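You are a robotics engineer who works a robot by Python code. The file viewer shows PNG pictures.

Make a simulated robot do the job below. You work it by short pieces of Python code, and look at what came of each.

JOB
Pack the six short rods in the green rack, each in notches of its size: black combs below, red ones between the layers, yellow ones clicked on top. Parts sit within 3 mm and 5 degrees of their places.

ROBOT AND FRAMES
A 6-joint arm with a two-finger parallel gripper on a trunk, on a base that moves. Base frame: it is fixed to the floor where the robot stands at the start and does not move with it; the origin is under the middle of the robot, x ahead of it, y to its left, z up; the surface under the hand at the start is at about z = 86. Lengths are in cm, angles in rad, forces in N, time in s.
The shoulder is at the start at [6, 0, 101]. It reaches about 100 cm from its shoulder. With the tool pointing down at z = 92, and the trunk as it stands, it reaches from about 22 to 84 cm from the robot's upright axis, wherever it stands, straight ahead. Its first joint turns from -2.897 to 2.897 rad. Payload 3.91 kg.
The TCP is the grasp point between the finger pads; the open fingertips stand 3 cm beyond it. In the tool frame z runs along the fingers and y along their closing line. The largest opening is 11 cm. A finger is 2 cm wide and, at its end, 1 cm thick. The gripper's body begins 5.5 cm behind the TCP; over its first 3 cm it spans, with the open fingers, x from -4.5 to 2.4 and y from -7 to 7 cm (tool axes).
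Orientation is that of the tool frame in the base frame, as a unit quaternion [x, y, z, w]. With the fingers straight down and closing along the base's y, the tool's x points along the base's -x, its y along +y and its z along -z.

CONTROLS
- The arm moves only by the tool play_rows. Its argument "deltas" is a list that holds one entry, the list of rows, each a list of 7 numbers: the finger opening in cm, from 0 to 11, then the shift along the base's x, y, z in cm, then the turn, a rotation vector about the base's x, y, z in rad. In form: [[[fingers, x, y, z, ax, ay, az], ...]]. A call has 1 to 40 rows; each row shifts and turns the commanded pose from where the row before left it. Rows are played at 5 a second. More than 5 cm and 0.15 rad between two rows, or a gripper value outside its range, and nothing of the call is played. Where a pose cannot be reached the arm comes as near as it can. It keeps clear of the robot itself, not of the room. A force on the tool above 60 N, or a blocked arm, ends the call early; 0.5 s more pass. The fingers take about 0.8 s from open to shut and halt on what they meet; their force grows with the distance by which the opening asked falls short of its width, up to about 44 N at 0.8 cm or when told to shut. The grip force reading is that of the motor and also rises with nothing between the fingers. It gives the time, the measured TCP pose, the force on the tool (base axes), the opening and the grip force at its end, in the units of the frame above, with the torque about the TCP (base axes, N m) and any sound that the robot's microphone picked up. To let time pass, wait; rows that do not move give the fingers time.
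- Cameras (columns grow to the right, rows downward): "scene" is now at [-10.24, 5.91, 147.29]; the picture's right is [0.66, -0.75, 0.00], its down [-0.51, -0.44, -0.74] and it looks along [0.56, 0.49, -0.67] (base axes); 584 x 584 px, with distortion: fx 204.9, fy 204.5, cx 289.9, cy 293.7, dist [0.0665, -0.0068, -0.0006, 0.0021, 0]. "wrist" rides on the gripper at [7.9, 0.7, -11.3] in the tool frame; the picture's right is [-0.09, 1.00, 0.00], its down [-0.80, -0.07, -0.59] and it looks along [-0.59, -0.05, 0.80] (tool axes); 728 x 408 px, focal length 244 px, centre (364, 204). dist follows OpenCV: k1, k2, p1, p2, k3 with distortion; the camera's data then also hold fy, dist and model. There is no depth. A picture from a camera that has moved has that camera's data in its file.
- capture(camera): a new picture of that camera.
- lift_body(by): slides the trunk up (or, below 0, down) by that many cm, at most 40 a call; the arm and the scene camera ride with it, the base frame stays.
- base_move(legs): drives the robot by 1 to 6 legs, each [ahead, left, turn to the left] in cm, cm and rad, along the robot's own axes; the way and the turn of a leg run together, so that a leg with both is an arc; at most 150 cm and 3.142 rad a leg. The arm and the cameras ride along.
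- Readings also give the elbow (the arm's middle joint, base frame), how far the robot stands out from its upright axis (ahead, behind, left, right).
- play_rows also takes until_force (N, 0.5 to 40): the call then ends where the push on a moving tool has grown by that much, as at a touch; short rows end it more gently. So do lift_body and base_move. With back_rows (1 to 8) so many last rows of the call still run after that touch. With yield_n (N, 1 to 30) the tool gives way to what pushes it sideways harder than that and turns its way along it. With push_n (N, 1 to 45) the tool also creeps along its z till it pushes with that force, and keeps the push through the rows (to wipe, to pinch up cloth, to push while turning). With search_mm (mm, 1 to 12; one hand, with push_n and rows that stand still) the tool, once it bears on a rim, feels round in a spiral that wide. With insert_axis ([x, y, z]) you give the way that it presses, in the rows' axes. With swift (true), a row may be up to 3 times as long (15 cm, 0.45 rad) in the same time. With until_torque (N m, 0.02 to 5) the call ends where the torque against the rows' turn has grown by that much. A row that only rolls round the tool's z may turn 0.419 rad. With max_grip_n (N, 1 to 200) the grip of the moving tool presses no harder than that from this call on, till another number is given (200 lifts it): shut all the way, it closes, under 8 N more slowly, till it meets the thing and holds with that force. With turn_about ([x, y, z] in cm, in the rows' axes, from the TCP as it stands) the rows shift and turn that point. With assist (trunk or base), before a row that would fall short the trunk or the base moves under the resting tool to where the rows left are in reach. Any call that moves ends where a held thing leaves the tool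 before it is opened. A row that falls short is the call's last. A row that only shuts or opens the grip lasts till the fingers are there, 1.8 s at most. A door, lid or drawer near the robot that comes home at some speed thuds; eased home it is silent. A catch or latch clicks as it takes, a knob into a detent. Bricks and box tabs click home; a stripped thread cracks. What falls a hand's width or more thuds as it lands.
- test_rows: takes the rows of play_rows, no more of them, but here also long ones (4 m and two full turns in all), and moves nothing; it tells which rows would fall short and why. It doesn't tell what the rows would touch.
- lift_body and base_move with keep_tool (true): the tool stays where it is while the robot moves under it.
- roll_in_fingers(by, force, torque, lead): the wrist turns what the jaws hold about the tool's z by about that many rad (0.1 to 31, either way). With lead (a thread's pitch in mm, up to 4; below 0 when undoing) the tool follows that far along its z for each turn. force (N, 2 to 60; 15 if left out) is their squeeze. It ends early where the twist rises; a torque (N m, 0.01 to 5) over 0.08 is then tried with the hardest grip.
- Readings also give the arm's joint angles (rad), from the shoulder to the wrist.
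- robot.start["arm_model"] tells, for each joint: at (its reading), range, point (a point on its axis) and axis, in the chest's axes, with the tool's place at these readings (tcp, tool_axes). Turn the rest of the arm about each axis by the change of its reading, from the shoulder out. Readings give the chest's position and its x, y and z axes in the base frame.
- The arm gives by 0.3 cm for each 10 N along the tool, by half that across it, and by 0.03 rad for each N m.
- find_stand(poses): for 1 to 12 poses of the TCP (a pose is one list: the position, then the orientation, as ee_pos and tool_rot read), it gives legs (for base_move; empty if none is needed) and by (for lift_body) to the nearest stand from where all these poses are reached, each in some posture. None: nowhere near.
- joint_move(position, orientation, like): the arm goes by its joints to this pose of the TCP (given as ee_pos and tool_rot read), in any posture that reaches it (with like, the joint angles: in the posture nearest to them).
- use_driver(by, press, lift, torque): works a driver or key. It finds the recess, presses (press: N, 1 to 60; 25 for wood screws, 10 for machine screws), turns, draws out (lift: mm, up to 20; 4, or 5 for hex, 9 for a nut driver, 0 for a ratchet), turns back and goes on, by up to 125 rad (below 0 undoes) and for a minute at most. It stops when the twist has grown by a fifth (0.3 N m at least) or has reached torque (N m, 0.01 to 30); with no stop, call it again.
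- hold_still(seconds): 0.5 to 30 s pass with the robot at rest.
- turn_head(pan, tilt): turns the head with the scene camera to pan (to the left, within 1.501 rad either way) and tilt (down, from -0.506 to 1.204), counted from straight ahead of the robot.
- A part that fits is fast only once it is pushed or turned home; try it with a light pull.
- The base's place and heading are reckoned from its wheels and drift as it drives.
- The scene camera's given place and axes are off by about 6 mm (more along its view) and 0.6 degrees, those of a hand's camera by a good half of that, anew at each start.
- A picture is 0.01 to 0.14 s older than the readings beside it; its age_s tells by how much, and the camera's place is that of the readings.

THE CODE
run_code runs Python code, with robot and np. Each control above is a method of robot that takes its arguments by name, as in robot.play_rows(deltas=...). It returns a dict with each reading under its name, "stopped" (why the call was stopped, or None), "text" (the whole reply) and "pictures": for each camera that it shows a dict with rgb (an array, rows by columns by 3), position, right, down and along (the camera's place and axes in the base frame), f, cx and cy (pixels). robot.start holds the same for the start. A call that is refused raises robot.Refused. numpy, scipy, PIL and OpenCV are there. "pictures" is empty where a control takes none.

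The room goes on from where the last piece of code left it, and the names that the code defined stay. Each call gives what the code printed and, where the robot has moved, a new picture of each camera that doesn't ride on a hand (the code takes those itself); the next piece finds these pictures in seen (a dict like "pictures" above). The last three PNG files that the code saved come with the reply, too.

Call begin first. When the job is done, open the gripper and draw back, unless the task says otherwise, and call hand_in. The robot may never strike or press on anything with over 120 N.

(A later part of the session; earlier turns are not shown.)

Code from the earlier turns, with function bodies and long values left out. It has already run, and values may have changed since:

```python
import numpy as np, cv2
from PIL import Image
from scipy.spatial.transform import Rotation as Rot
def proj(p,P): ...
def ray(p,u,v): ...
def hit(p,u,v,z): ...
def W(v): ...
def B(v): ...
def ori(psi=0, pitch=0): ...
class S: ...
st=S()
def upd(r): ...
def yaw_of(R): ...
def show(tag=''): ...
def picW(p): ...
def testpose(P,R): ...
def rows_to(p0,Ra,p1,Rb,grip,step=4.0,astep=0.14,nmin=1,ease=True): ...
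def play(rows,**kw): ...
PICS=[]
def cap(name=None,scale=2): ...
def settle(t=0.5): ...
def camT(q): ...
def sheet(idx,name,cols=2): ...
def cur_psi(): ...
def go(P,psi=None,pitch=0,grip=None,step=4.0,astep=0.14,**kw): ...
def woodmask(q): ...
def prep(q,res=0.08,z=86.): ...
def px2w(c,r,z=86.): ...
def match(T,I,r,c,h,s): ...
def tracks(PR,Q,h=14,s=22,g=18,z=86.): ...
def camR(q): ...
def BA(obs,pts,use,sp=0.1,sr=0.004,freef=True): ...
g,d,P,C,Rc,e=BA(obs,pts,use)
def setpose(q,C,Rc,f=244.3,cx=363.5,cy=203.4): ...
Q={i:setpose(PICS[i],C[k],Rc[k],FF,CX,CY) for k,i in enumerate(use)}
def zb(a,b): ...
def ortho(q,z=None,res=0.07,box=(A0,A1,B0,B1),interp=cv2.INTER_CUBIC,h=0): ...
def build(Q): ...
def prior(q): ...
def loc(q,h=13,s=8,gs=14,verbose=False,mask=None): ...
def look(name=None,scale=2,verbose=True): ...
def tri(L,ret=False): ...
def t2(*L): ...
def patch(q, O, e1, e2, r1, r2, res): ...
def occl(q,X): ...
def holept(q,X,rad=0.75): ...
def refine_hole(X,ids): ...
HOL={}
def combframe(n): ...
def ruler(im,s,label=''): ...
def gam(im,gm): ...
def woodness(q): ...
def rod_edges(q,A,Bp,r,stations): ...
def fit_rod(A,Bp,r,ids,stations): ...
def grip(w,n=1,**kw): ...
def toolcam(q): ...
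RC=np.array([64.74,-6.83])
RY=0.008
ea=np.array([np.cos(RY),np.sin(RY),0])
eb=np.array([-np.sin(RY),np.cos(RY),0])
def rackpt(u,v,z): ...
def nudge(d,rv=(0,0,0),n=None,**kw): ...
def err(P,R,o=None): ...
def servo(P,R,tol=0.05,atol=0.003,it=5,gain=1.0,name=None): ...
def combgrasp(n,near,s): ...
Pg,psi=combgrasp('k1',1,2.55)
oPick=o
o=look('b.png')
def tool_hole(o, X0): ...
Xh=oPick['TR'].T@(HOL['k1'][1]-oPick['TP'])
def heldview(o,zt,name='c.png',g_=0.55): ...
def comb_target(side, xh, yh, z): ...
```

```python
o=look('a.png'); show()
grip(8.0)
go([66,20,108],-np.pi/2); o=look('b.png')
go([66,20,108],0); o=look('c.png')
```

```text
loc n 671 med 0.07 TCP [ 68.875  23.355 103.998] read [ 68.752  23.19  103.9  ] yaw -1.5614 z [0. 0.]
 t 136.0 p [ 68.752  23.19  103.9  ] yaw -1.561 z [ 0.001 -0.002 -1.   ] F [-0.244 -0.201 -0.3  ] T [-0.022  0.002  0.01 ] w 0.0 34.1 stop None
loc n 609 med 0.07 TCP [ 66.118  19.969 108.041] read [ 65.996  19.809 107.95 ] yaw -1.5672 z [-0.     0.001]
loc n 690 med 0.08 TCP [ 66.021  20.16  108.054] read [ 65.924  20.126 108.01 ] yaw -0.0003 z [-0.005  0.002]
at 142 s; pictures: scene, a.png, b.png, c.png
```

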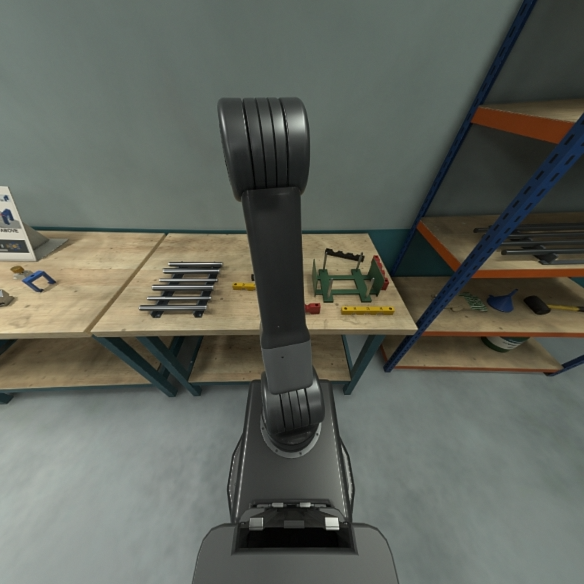

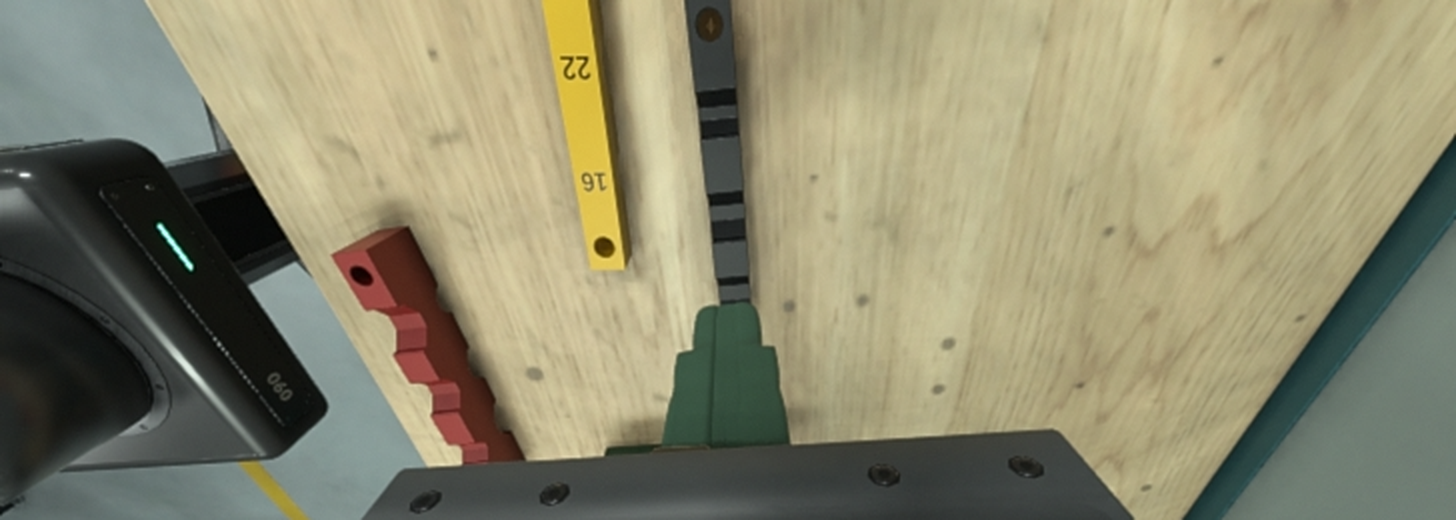

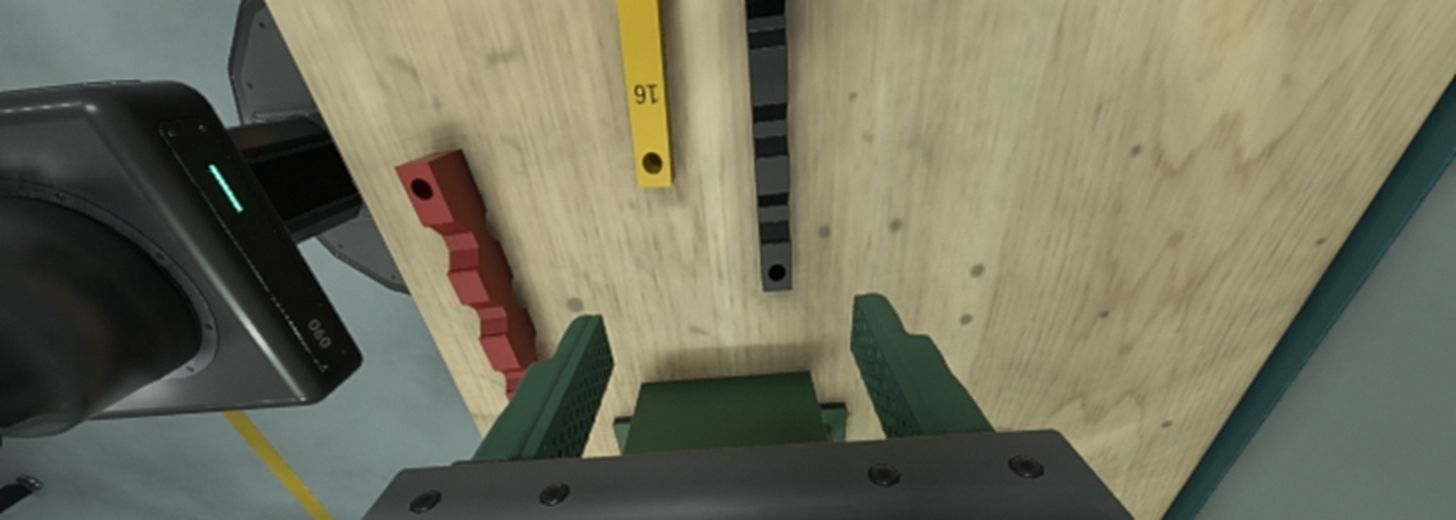

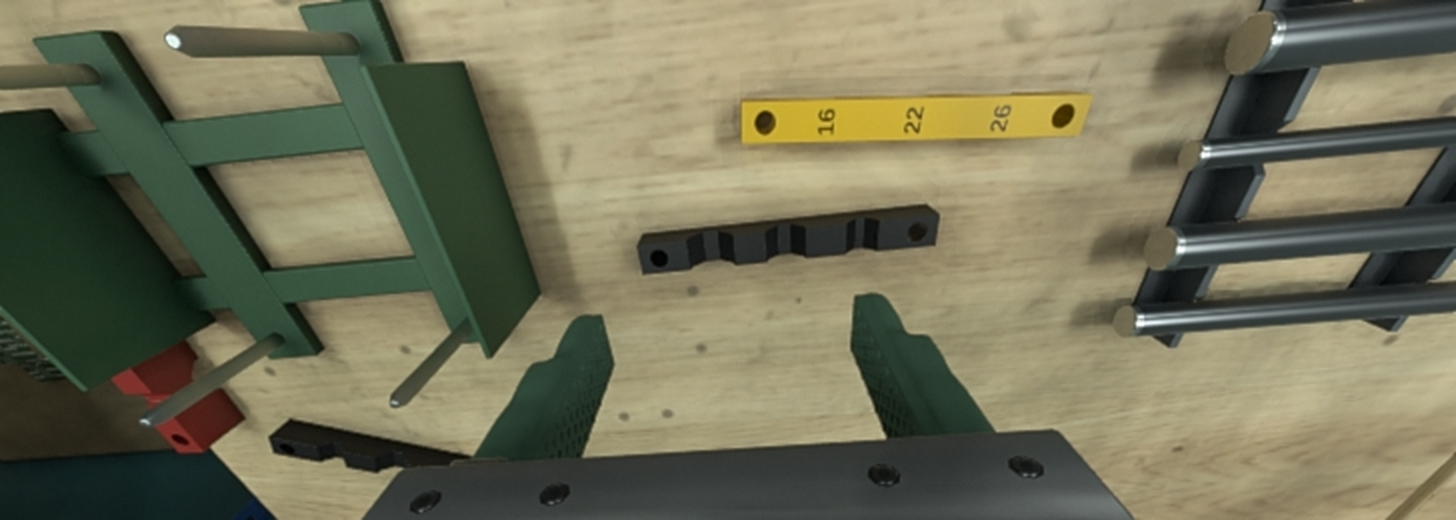

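```python
n=len(PICS); iA,iB,iC=n-3,n-2,n-1
a=t2((iB,777,272),(iC,659,259))[0]; b=t2((iA,709,24),(iC,917,232))[0]; print(a,b,np.linalg.norm(a-b))
go([74,22,104],0); o=look(); iD=o['i']
ra=refine_hole(a,[iA,iB,iC,iD]); print(ra)
try:
    rb=refine_hole(b,[iA,iB,iC,iD]); print(rb); b=rb[0]
except Exception as ex: print(ex)
HOL['k1']=np.array([ra[0],b]); print(HOL['k1'],np.linalg.norm(ra[0]-b))
O,e,nn=combframe('k1'); im,s_,t_=patch(Q[iD],O,e,-nn,(-10,10),(-1.3,1.3),1/70); Image.fromarray(ruler(gam(im,0.55),s_)).save('a.png')
```

```text
[68.954 15.435 88.443] [68.616 31.817 88.414] 16.385949435979402
loc n 854 med 0.08 TCP [ 74.161  22.199 103.993] read [ 74.188  22.083 104.01 ] yaw -0.0007 z [0.    0.001]
(array([68.919, 15.406, 88.404]), 3, np.float64(0.023693011781531853), np.float64(1.1304084249050028))
(array([68.614, 31.827, 88.397]), 2, np.float64(0.18493865559653472), np.float64(1.1359527708484438))
[[68.919 15.406 88.404]
 [68.614 31.827 88.397]] 16.423764437865003
at 144 s; pictures: scene, a.png
```

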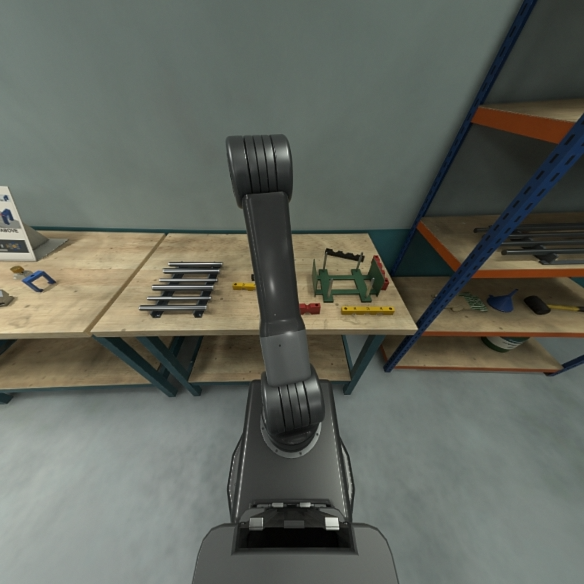

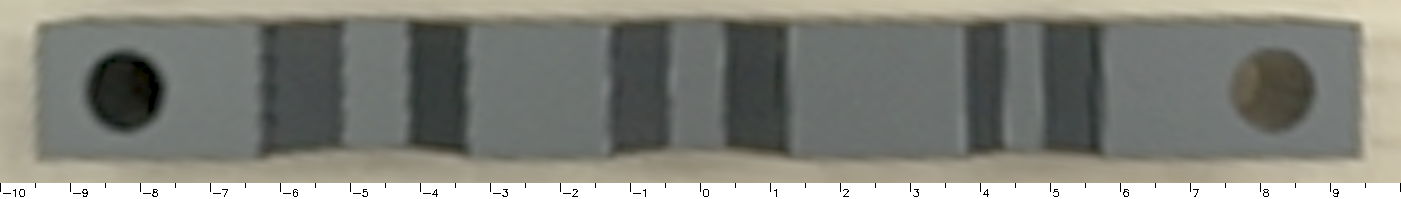

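```python
def pick_comb(n,near,s,depth,opening=3.6,zsafe=102,wrap=0):
    Pg,psi=combgrasp(n,near,s); psi+=wrap
    go([Pg[0],Pg[1],zsafe],psi,grip=opening)
    go(Pg+[0,0,4.2],psi,step=3)
    servo(Pg+[0,0,4.0],ori(psi),tol=0.1,atol=0.006,it=3)
    nudge([0,0,-(1+depth)],n=4,until_force=8)
    servo(Pg+[0,0,3-depth],ori(psi),tol=0.08,atol=0.004,it=3)
    grip(0.0); o=look(); show('gripped')
    Xn=o['TR'].T@(HOL[n][near]-o['TP']); Xf=o['TR'].T@(HOL[n][1-near]-o['TP']); print('holes in tool',Xn,Xf)
    return o,Xn,Xf
oPick,Xn,Xf=pick_comb('k1',1,0.8,2.3)
v0=heldview(oPick,Xn[2],None)
nudge([0,0,1.5],n=3); settle(1.0); show(); o=look(); v1=heldview(o,Xn[2],None)
nudge([0,0,1.5],n=1); nudge([0,0,-1.5],n=1); nudge([3,0,0],n=1); nudge([-3,0,0],n=1); settle(1.0); show(); o=look('a.png'); v2=heldview(o,Xn[2],None)
Image.fromarray(np.vstack([v0,v1,v2])).save('c.png')
```

```text
servo n 327 d [-0.201 -0.31  -0.248] rv [-0.568 -2.857 -3.039] F [0.298 0.285 0.1  ]
 servo n 323 d [-0.068 -0.019  0.02 ] rv [-0.391 -2.853 -3.143] F [-0.307  0.075  0.   ]
 servo n 205 d [-0.069  0.167  0.066] rv [-0.786 -1.284 -3.251] F [-0.254  0.16   2.2  ]
 servo n 210 d [-0.039 -0.029  0.033] rv [-0.51  -2.169  5.451] F [ 0.257  0.784 -0.3  ]
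 servo n 212 d [ 0.099 -0.071 -0.089] rv [ 0.349  5.497 -3.274] F [-0.392  0.129  0.   ]
 servo n 203 d [-0.025  0.088 -0.021] rv [ 0.674 -4.14   5.392] F [-0.552 -0.125  0.4  ]
loc n 209 med 0.14 TCP [68.767 24.363 89.145] read [68.671 24.281 89.08 ] yaw -1.5578 z [-0.005 -0.001]
gripped t 156.7 p [68.671 24.281 89.08 ] yaw -1.558 z [-0.004 -0.    -1.   ] F [-0.837  0.172 -0.1  ] T [-0.141 -0.018  0.02 ] w 1.92 44.2 stop None
holes in tool [ 7.467 -0.053  0.739] [-8.956  0.039  0.752]
 t 158.7 p [68.534 24.119 90.56 ] yaw -1.559 z [-0.005 -0.003 -1.   ] F [-0.752  0.119 -0.5  ] T [-0.005 -0.008  0.   ] w 1.92 43.4 stop None
loc n 260 med 0.13 TCP [68.695 24.367 90.538] read [68.534 24.119 90.56 ] yaw -1.5577 z [-0.005 -0.001]
 t 162.7 p [68.81  24.182 90.62 ] yaw -1.559 z [-0.005 -0.003 -1.   ] F [-0.138 -0.031 -0.5  ] T [-0.011 -0.017 -0.01 ] w 1.92 43.8 stop None
loc n 259 med 0.12 TCP [68.911 24.388 90.602] read [68.81  24.182 90.62 ] yaw -1.5577 z [-0.005 -0.001]
at 163 s; pictures: scene, a.png, c.png
```

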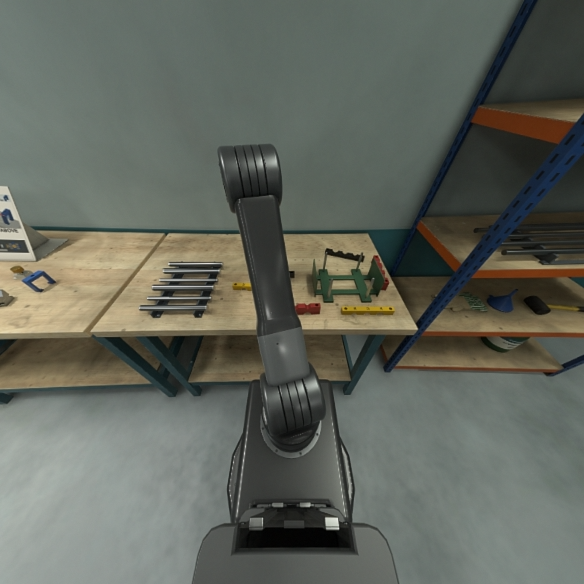

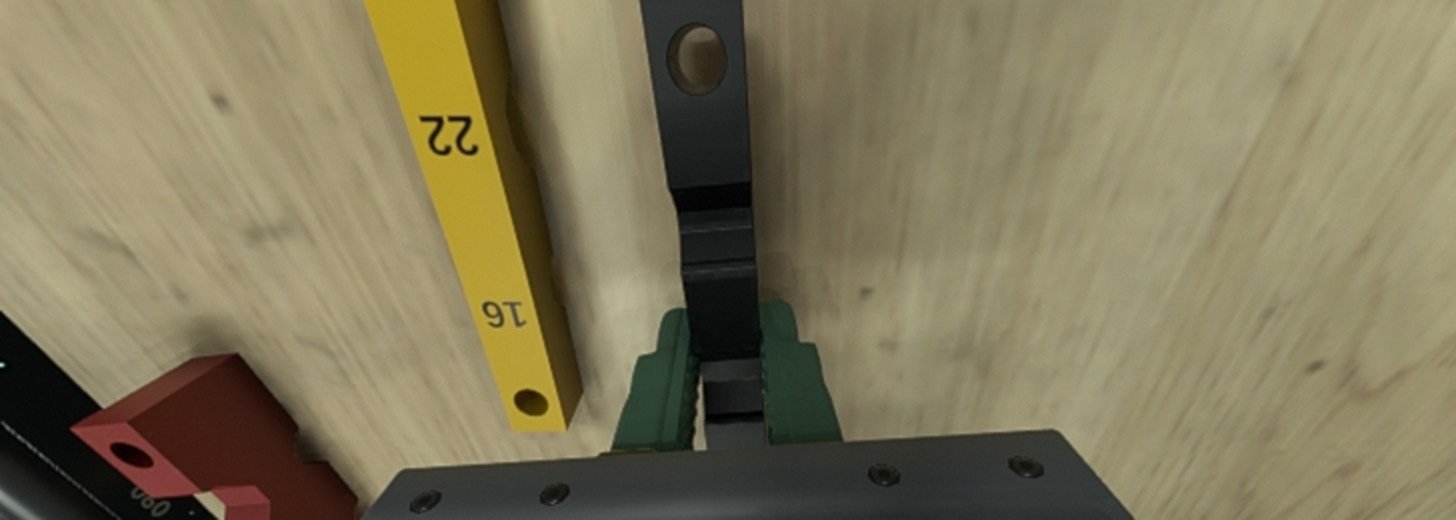

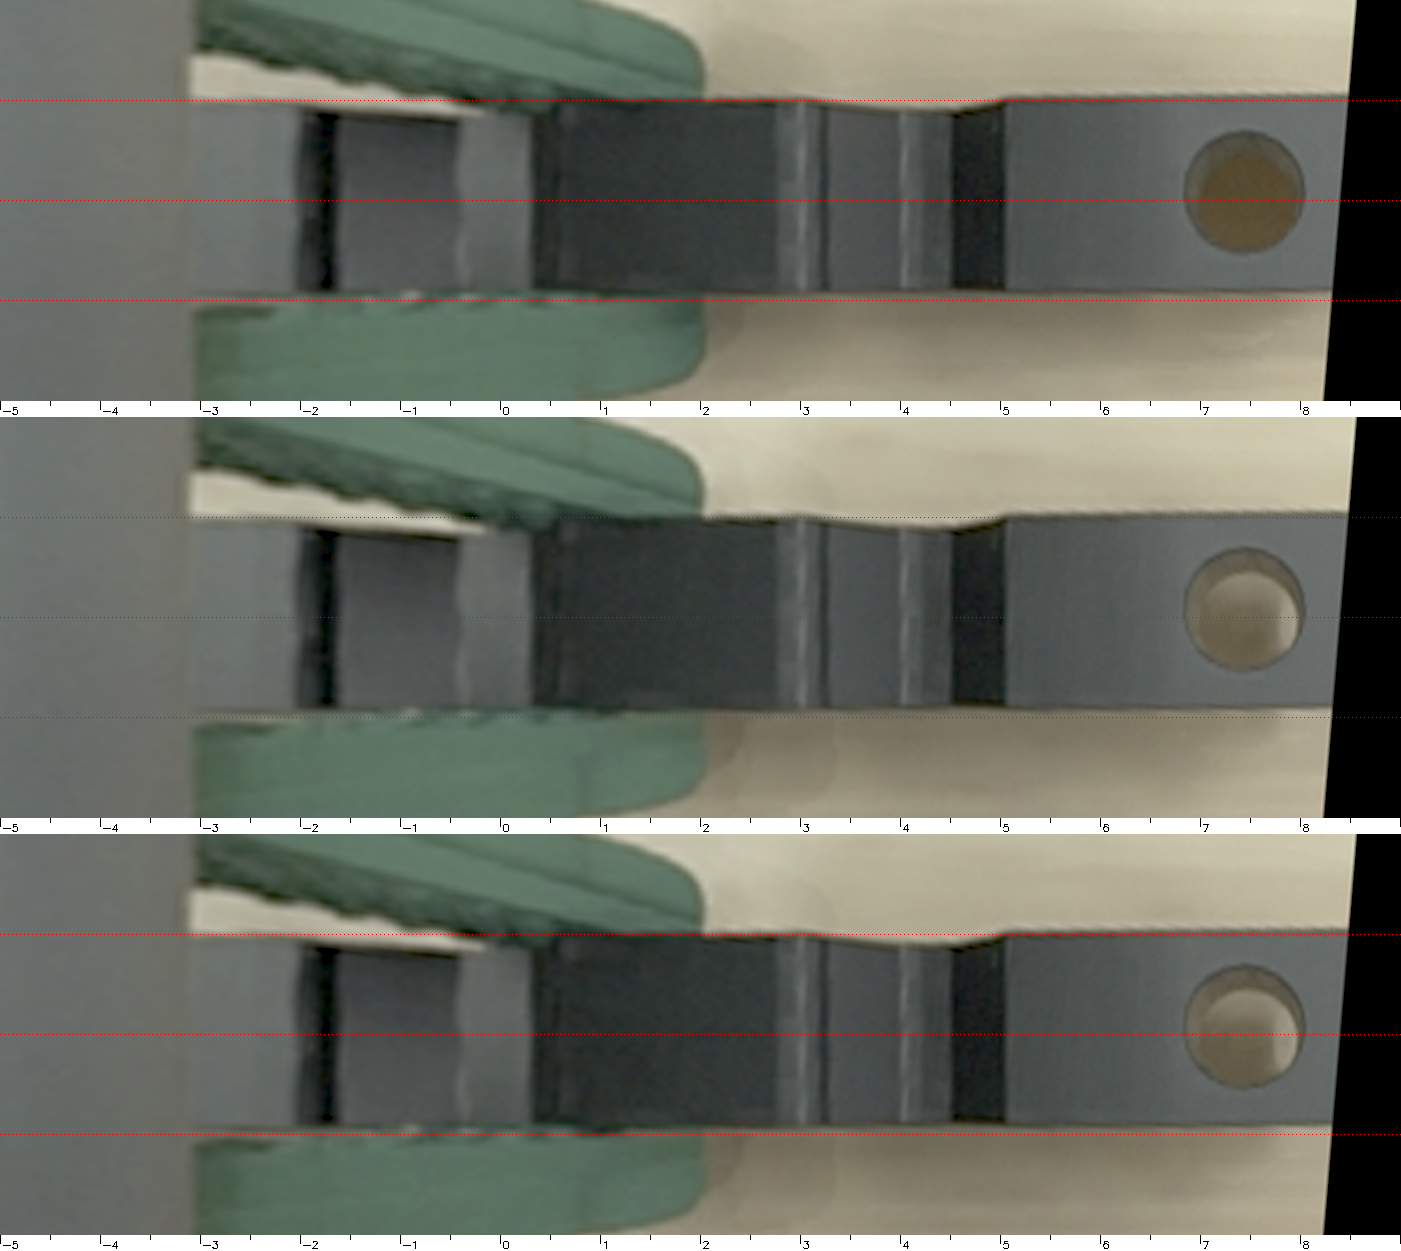

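```python
def lift_to(z,rate=1.0):
    dz=z-st.p[2]; n=int(np.ceil(abs(dz)/rate)); w=np.r_[0.3,0.7,np.ones(max(n-2,0)),0.7,0.3]; w=w/w.sum()
    r=play([[float(st.grip),0,0,float(dz*k),0,0,0] for k in w])
    if r['stopped']: raise RuntimeError(r['stopped'])
nudge([0,0,2],n=3); show()
lift_to(96); show()
lift_to(103.5); o=look(); show(); v3=heldview(o,Xn[2],None)
def comb_pose(side,Xn,Xf,zbot,hgt):
    # tool pose that puts the held comb's holes on the posts' axes with its bottom at zbot
    e=(Xn-Xf); e[2]=0; dpsi=np.arctan2(e[1],e[0])   # comb's turn in the tool frame
    R=ori(RY+dpsi)
    mid=(Xn+Xf)/2+[0,0,hgt]
    return rackpt(0,side*7.53,zbot)-R@mid,R
def holes_err(o,side,Xn,Xf,hgt):
    out=[]
    for X,u in((Xn,-8.2),(Xf,8.2)):
        Pw=o['TP']+o['TR']@(X+[0,0,hgt]); out.append(Pw-rackpt(u,side*7.53,0))
    return np.array(out)
Xn=np.array([7.45,-0.08,0.74]); Xf=np.array([-8.95,0.03,0.75])
P,R=comb_pose(1,Xn,Xf,100.2,2.58); print(P,yaw_of(R))
go(P,yaw_of(R),step=2.0,astep=0.08); o=look('a.png'); show(); print(holes_err(o,1,Xn,Xf,2.58))
Image.fromarray(np.vstack([v3,heldview(o,Xn[2],None)])).save('c.png')
```

```text
t 164.1 p [68.663 24.156 92.35 ] yaw -1.559 z [-0.005 -0.003 -1.   ] F [ 0.912  0.135 -1.1  ] T [ 0.017 -0.011  0.   ] w 1.92 43.8 stop None
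 t 165.6 p [68.598 23.996 96.24 ] yaw -1.559 z [-0.005 -0.003 -1.   ] F [ 0.26  -1.464 -1.1  ] T [ 0.049 -0.054  0.   ] w 1.92 44.1 stop None
loc n 624 med 0.07 TCP [ 68.879  24.314 103.471] read [ 68.808  24.254 103.4  ] yaw -1.5576 z [-0.005 -0.001]
 t 168.5 p [ 68.808  24.254 103.4  ] yaw -1.559 z [-0.005 -0.003 -1.   ] F [-0.511 -0.624 -0.6  ] T [ 0.017 -0.011  0.02 ] w 1.92 43.5 stop None
[ 63.93    0.724 103.525] 0.001292783507269922
loc n 449 med 0.09 TCP [ 63.798   0.574 103.596] read [ 63.649   0.523 103.67 ] yaw 0.0057 z [-0.009  0.004]
 t 173.7 p [ 63.649   0.523 103.67 ] yaw 0.006 z [-0.008  0.002 -1.   ] F [ 1.072  0.389 -0.7  ] T [ 0.006 -0.028  0.04 ] w 1.92 43.3 stop None
[[ -0.162  -0.168 100.344]
 [ -0.163  -0.097 100.184]]
at 174 s; pictures: scene, a.png, c.png
```

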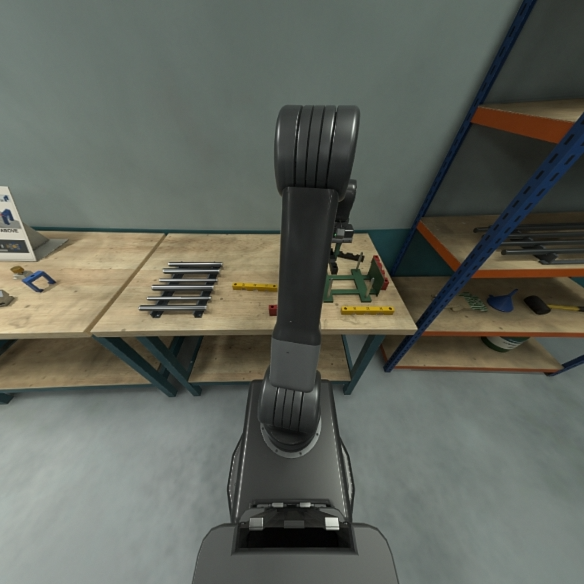

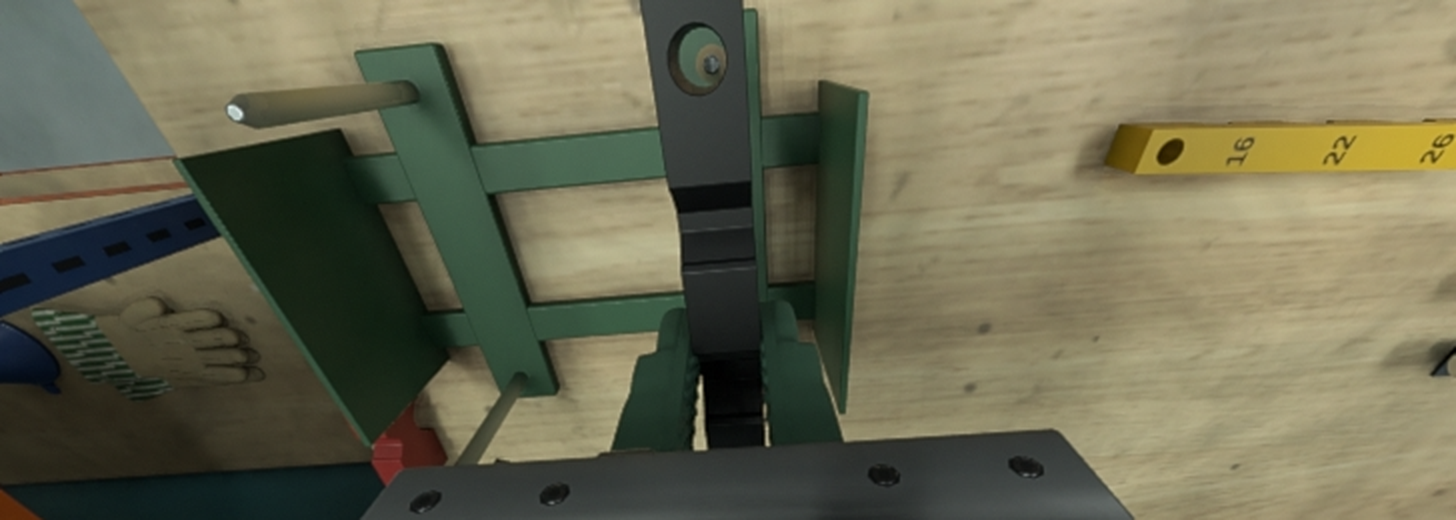

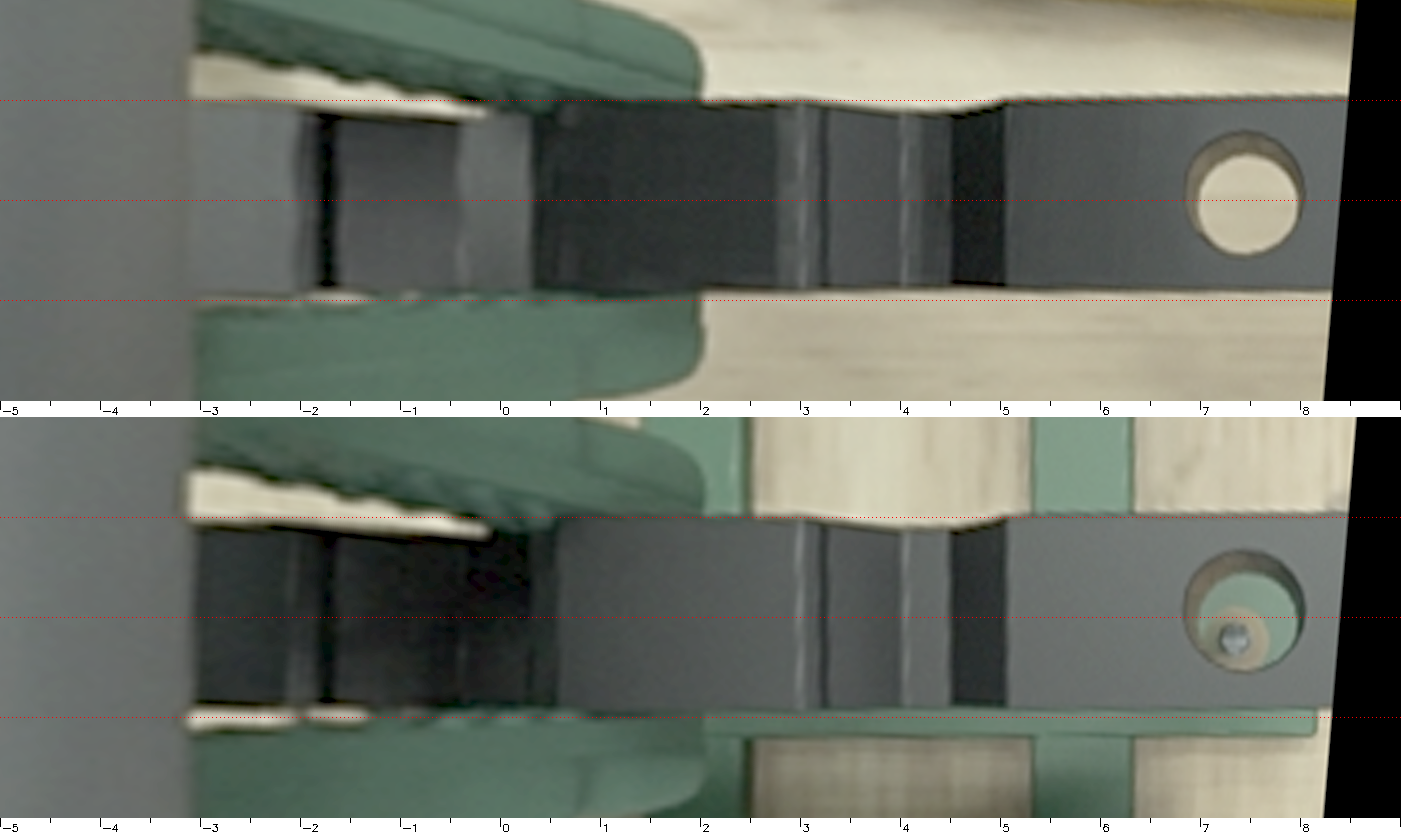

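```python
def align(side,Xn,Xf,zbot,hgt,tol=0.07,it=5,name=None):
    P,R=comb_pose(side,Xn,Xf,zbot,hgt)
    for k in range(it+1):
        o=look(name,verbose=False); E=holes_err(o,side,Xn,Xf,hgt); d,rv=err(P,R)
        print(' n',o['n'],'holes',E[0],E[1],'rv',rv*1000,'F',st.F)
        if (np.linalg.norm(E[:,:2],axis=1).max()<tol and abs(E[:,2].mean()-zbot)<0.2 and np.abs(rv).max()<0.009) or k==it: break
        dd=-E.mean(0); dd[2]+=zbot
        rr=np.where(np.abs(rv)>0.003,rv*0.6,0)
        nudge(dd*np.array([0.8,0.8,1]),rr,**({'until_force':8} if dd[2]<-0.5 else {}))
    return o
align(1,Xn,Xf,98.1,2.58)
r=nudge([0,0,-2.0],n=5,until_force=6); show(); o=look('a.png'); print(holes_err(o,1,Xn,Xf,2.58)); heldview(o,Xn[2])
```

```text
n 441 holes [ -0.165  -0.166 100.337] [ -0.166  -0.096 100.178] rv [-4.275 -9.085 -4.251] F [ 0.583 -0.013 -0.2  ]
 n 354 holes [-0.002 -0.049 98.259] [-0.002  0.022 98.225] rv [-4.55  -1.495 -4.3  ] F [-0.307  0.075 -0.1  ]
 t 177.9 p [63.857  0.723 99.52 ] yaw 0.004 z [-0.001 -0.002 -1.   ] F [ 0.589 -4.507 -1.7  ] T [-0.14   0.041 -0.08 ] w 1.92 44.3 stop None
loc n 278 med 0.11 TCP [63.93   0.776 99.53 ] read [63.857  0.723 99.52 ] yaw 0.0022 z [-0.003  0.001]
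[[-0.008  0.049 96.229]
 [-0.008  0.063 96.178]]
at 178 s; pictures: scene, a.png, c.png
```

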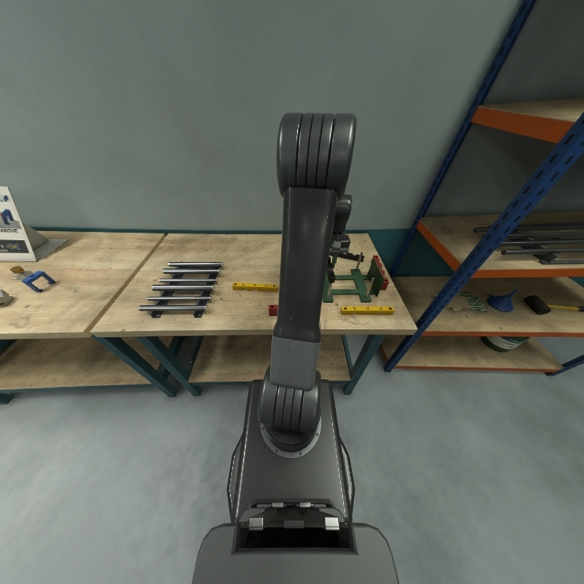

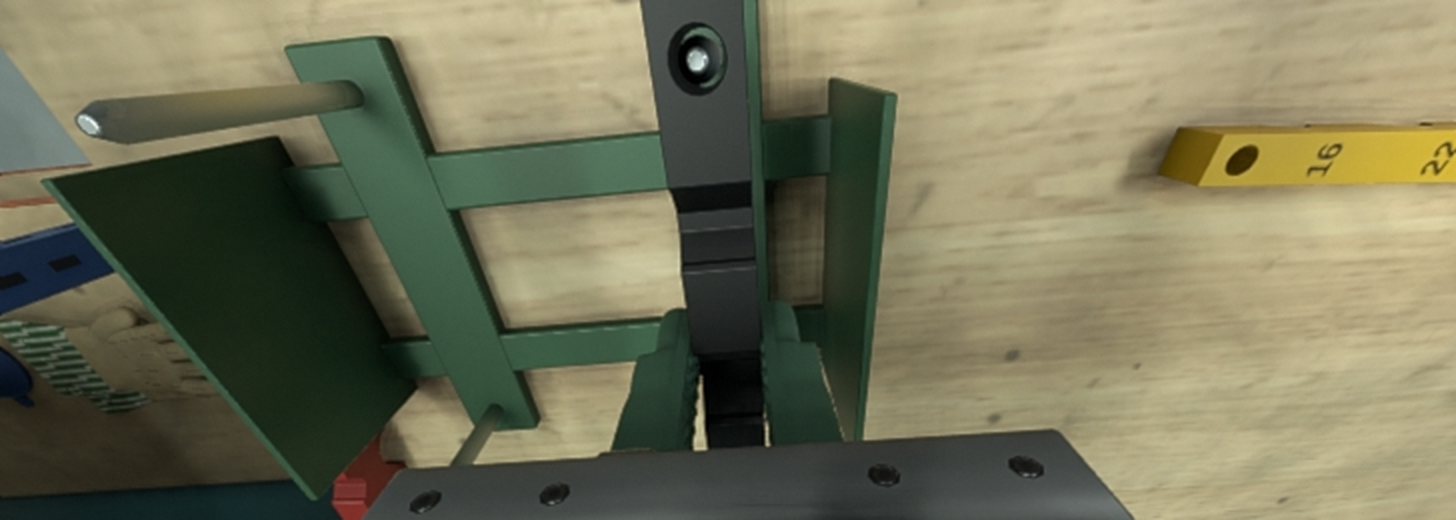

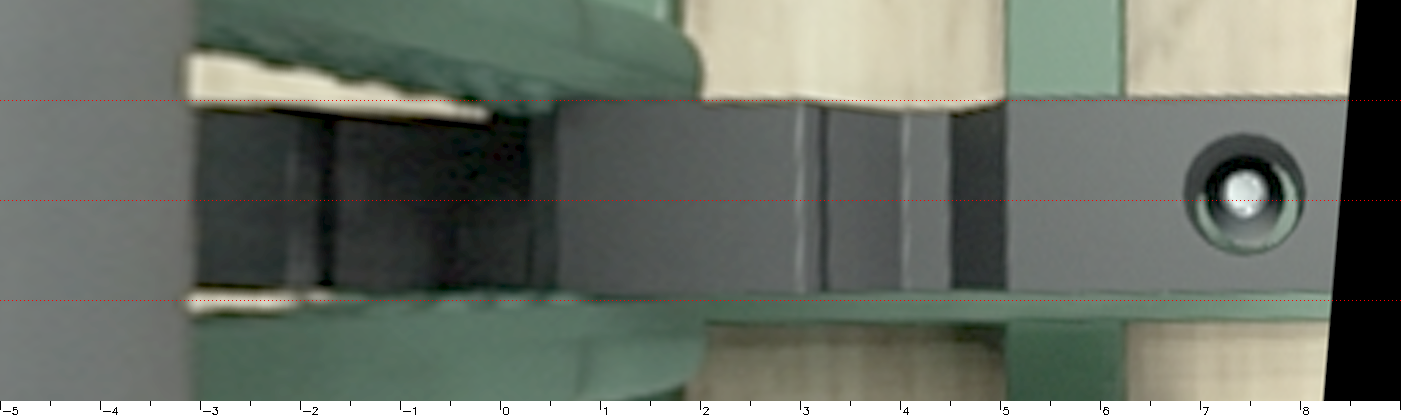

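```python
def slide_down(side,Xn,Xf,hgt,zseat,stepz=2.0,uf=8):
    for k in range(12):
        o=st.o; E=holes_err(o,side,Xn,Xf,hgt); z=E[:,2].mean(); P,R=comb_pose(side,Xn,Xf,z,hgt); d,rv=err(P,R)
        lat=-E.mean(0)*0.6+np.clip(np.where(np.abs(st.F)>1.5,st.F,0)*0.012,-0.1,0.1); 
        last=z-zseat<0.9
        lat[2]=-(z-zseat+0.35) if last else -min(stepz,z-zseat-0.5)
        rr=np.where(np.abs(rv)>0.004,rv*0.5,0)
        r=nudge(lat,rr,n=int(np.ceil(-lat[2]/(0.15 if last else 0.5))),until_force=(5 if last else uf))
        stp=r['stopped']; o=look(verbose=False); E=holes_err(o,side,Xn,Xf,hgt)
        print(' n',o['n'],'holes',E[0],E[1],'F',st.F,'T',st.T,[l for l in r['text'].split('\n') if 'sound' in l or 'hear' in l or 'click' in l])
        if stp or last: break
    return o
o=slide_down(1,Xn,Xf,2.58,87.0); look('a.png'); heldview(o,Xn[2])
```

```text
n 201 holes [-0.015  0.049 94.206] [-0.015  0.067 94.191] F [ 0.175 -1.41  -1.6  ] T [-0.052 -0.026 -0.1  ] []
 n 122 holes [-0.071 -0.053 92.15 ] [-0.071  0.019 92.121] F [-0.107 -0.169 -0.8  ] T [ 0.008 -0.005  0.01 ] []
 n 76 holes [ 0.016 -0.071 90.219] [ 0.015 -0.003 90.187] F [-0.495  0.903 -0.7  ] T [0.033 0.015 0.   ] []
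 n 50 holes [ 0.09  -0.053 88.387] [ 0.091 -0.117 88.311] F [-3.244 -0.084 -0.7  ] T [-0.034  0.021 -0.02 ] []
 n 45 holes [-0.018 -0.001 87.468] [-0.017 -0.075 87.429] F [-0.179  0.467 -2.1  ] T [-0.017  0.011  0.01 ] []
STOPPED stopped in row 5: the force on the tool changed by as much as was asked; the commanded pose now lies on the row's line, as far along as the tool got
 n 41 holes [ 0.009  0.044 87.005] [ 0.01   0.002 87.04 ] F [ 0.072 -0.636  0.   ] T [ 0.008 -0.005  0.04 ] []
loc n 40 med 0.13 TCP [63.936  0.764 90.344] read [63.903  0.647 90.27 ] yaw -0.0013 z [ 0.002 -0.004]
at 189 s; pictures: scene, a.png, c.png
```

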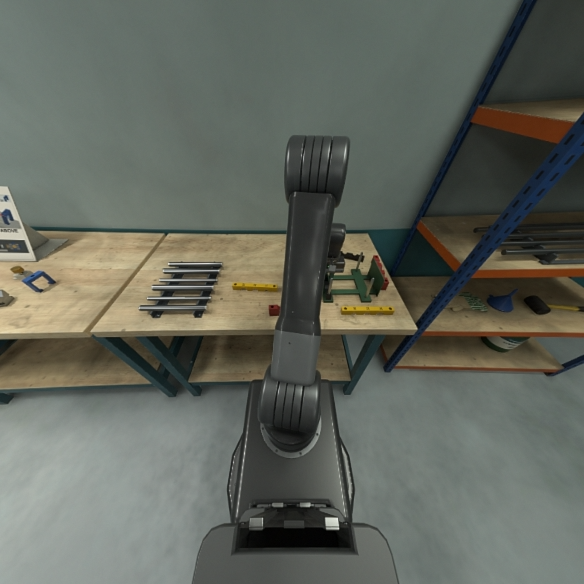

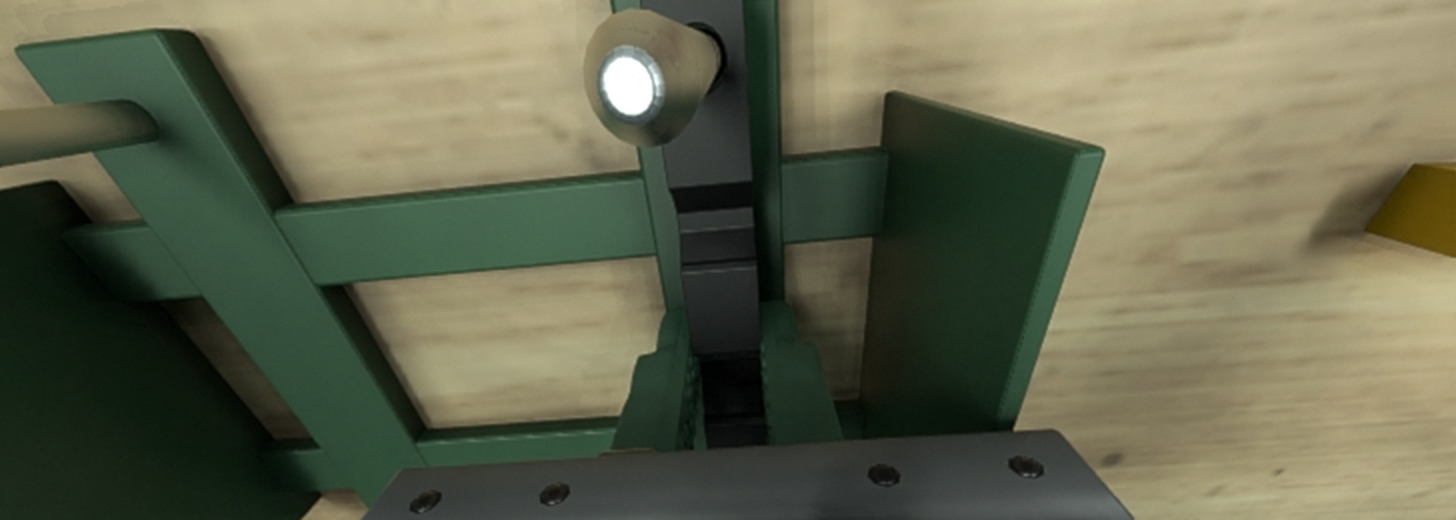

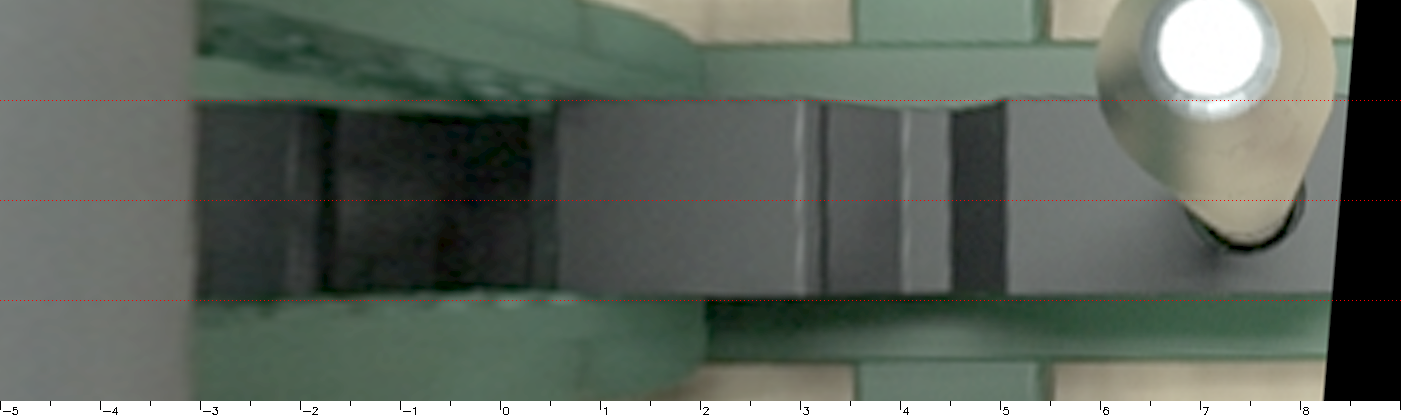

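```python
grip(3.6); lift_to(104,rate=2.0); o=look('b.png')
def servo(P,R,tol=0.08,atol=0.007,it=4,name=None):
    for k in range(it+1):
        o=look(name,verbose=False); d,rv=err(P,R)
        print(' servo n',o['n'],'d',d,'rv',rv*1000,'F',st.F)
        if (np.linalg.norm(d[:2])<tol and abs(d[2])<max(0.12,1.5*tol) and np.abs(rv).max()<atol) or k==it: break
        nudge(d*np.array([0.8,0.8,0.9]),np.where(np.abs(rv)>0.003,rv*0.6,0))
    return o
def pick_comb(n,near,s,depth,opening=3.6,zsafe=104,wrap=0):
    Pg,psi=combgrasp(n,near,s); psi+=wrap
    go([Pg[0],Pg[1],zsafe],psi,grip=opening)
    go(Pg+[0,0,4.2],psi,step=3)
    servo(Pg+[0,0,4.0],ori(psi),tol=0.12,atol=0.008,it=3)
    r=nudge([0,0,-(1+depth)],n=4,until_force=8)
    if r['stopped']: raise RuntimeError('touch')
    servo(Pg+[0,0,3-depth],ori(psi),tol=0.1,atol=0.007,it=3)
    grip(0.0); o=look(); show('gripped')
    Xn=o['TR'].T@(HOL[n][near]-o['TP']); Xf=o['TR'].T@(HOL[n][1-near]-o['TP']); print('holes in tool',Xn,Xf)
    v0=heldview(o,Xn[2],None)
    nudge([0,0,1.5],n=3); settle(0.7); show(); o2=look('a.png'); v1=heldview(o2,Xn[2],None)
    Image.fromarray(np.vstack([v0,v1])).save('c.png')
    return o,Xn,Xf
Pg,psi=combgrasp('k2',0,0.8); print(Pg,psi)
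print(testpose([Pg[0],Pg[1],104],ori(psi)))
oPick,Xn,Xf=pick_comb('k2',0,0.8,2.3,zsafe=103)
```

```text
loc n 454 med 0.08 TCP [ 63.934   0.679 103.907] read [ 63.908   0.561 103.79 ] yaw -0.0010 z [ 0.    -0.003]
[ 85.112 -11.678  88.358] 1.1977172539577225
every row is in reach
 servo n 184 d [ 0.025 -0.295 -0.212] rv [ 1.341 -4.744 -2.55 ] F [-0.53   0.097  0.1  ]
 servo n 182 d [ 0.045 -0.105 -0.101] rv [ 0.493  2.641 -2.694] F [-0.191 -0.116  0.2  ]
 servo n 144 d [ 0.107 -0.078  0.033] rv [ 1.649  3.01  -2.431] F [ 0.188 -0.827 -0.4  ]
 servo n 146 d [0.009 0.011 0.037] rv [ 1.018  3.066 -2.48 ] F [-0.035 -0.805 -0.3  ]
loc n 150 med 0.22 TCP [ 85.111 -11.676  89.013] read [ 84.962 -11.74   89.09 ] yaw 1.2001 z [ 0.002 -0.   ]
gripped t 203.4 p [ 84.962 -11.74   89.09 ] yaw 1.199 z [ 0.  0. -1.] F [ 0.338 -0.213 -1.   ] T [-0.05  -0.004  0.03 ] w 1.96 44.6 stop None
holes in tool [7.404 0.017 0.657] [-9.001 -0.022  0.653]
 t 205.1 p [ 85.106 -11.831  90.6  ] yaw 1.200 z [ 0.  0. -1.] F [ 0.244  0.201 -0.6  ] T [-0.001  0.036  0.01 ] w 1.96 43.8 stop None
loc n 172 med 0.19 TCP [ 85.105 -11.761  90.53 ] read [ 85.1   -11.839  90.6  ] yaw 1.2002 z [ 0.002 -0.   ]
at 206 s; pictures: scene, b.png, a.png, c.png
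```

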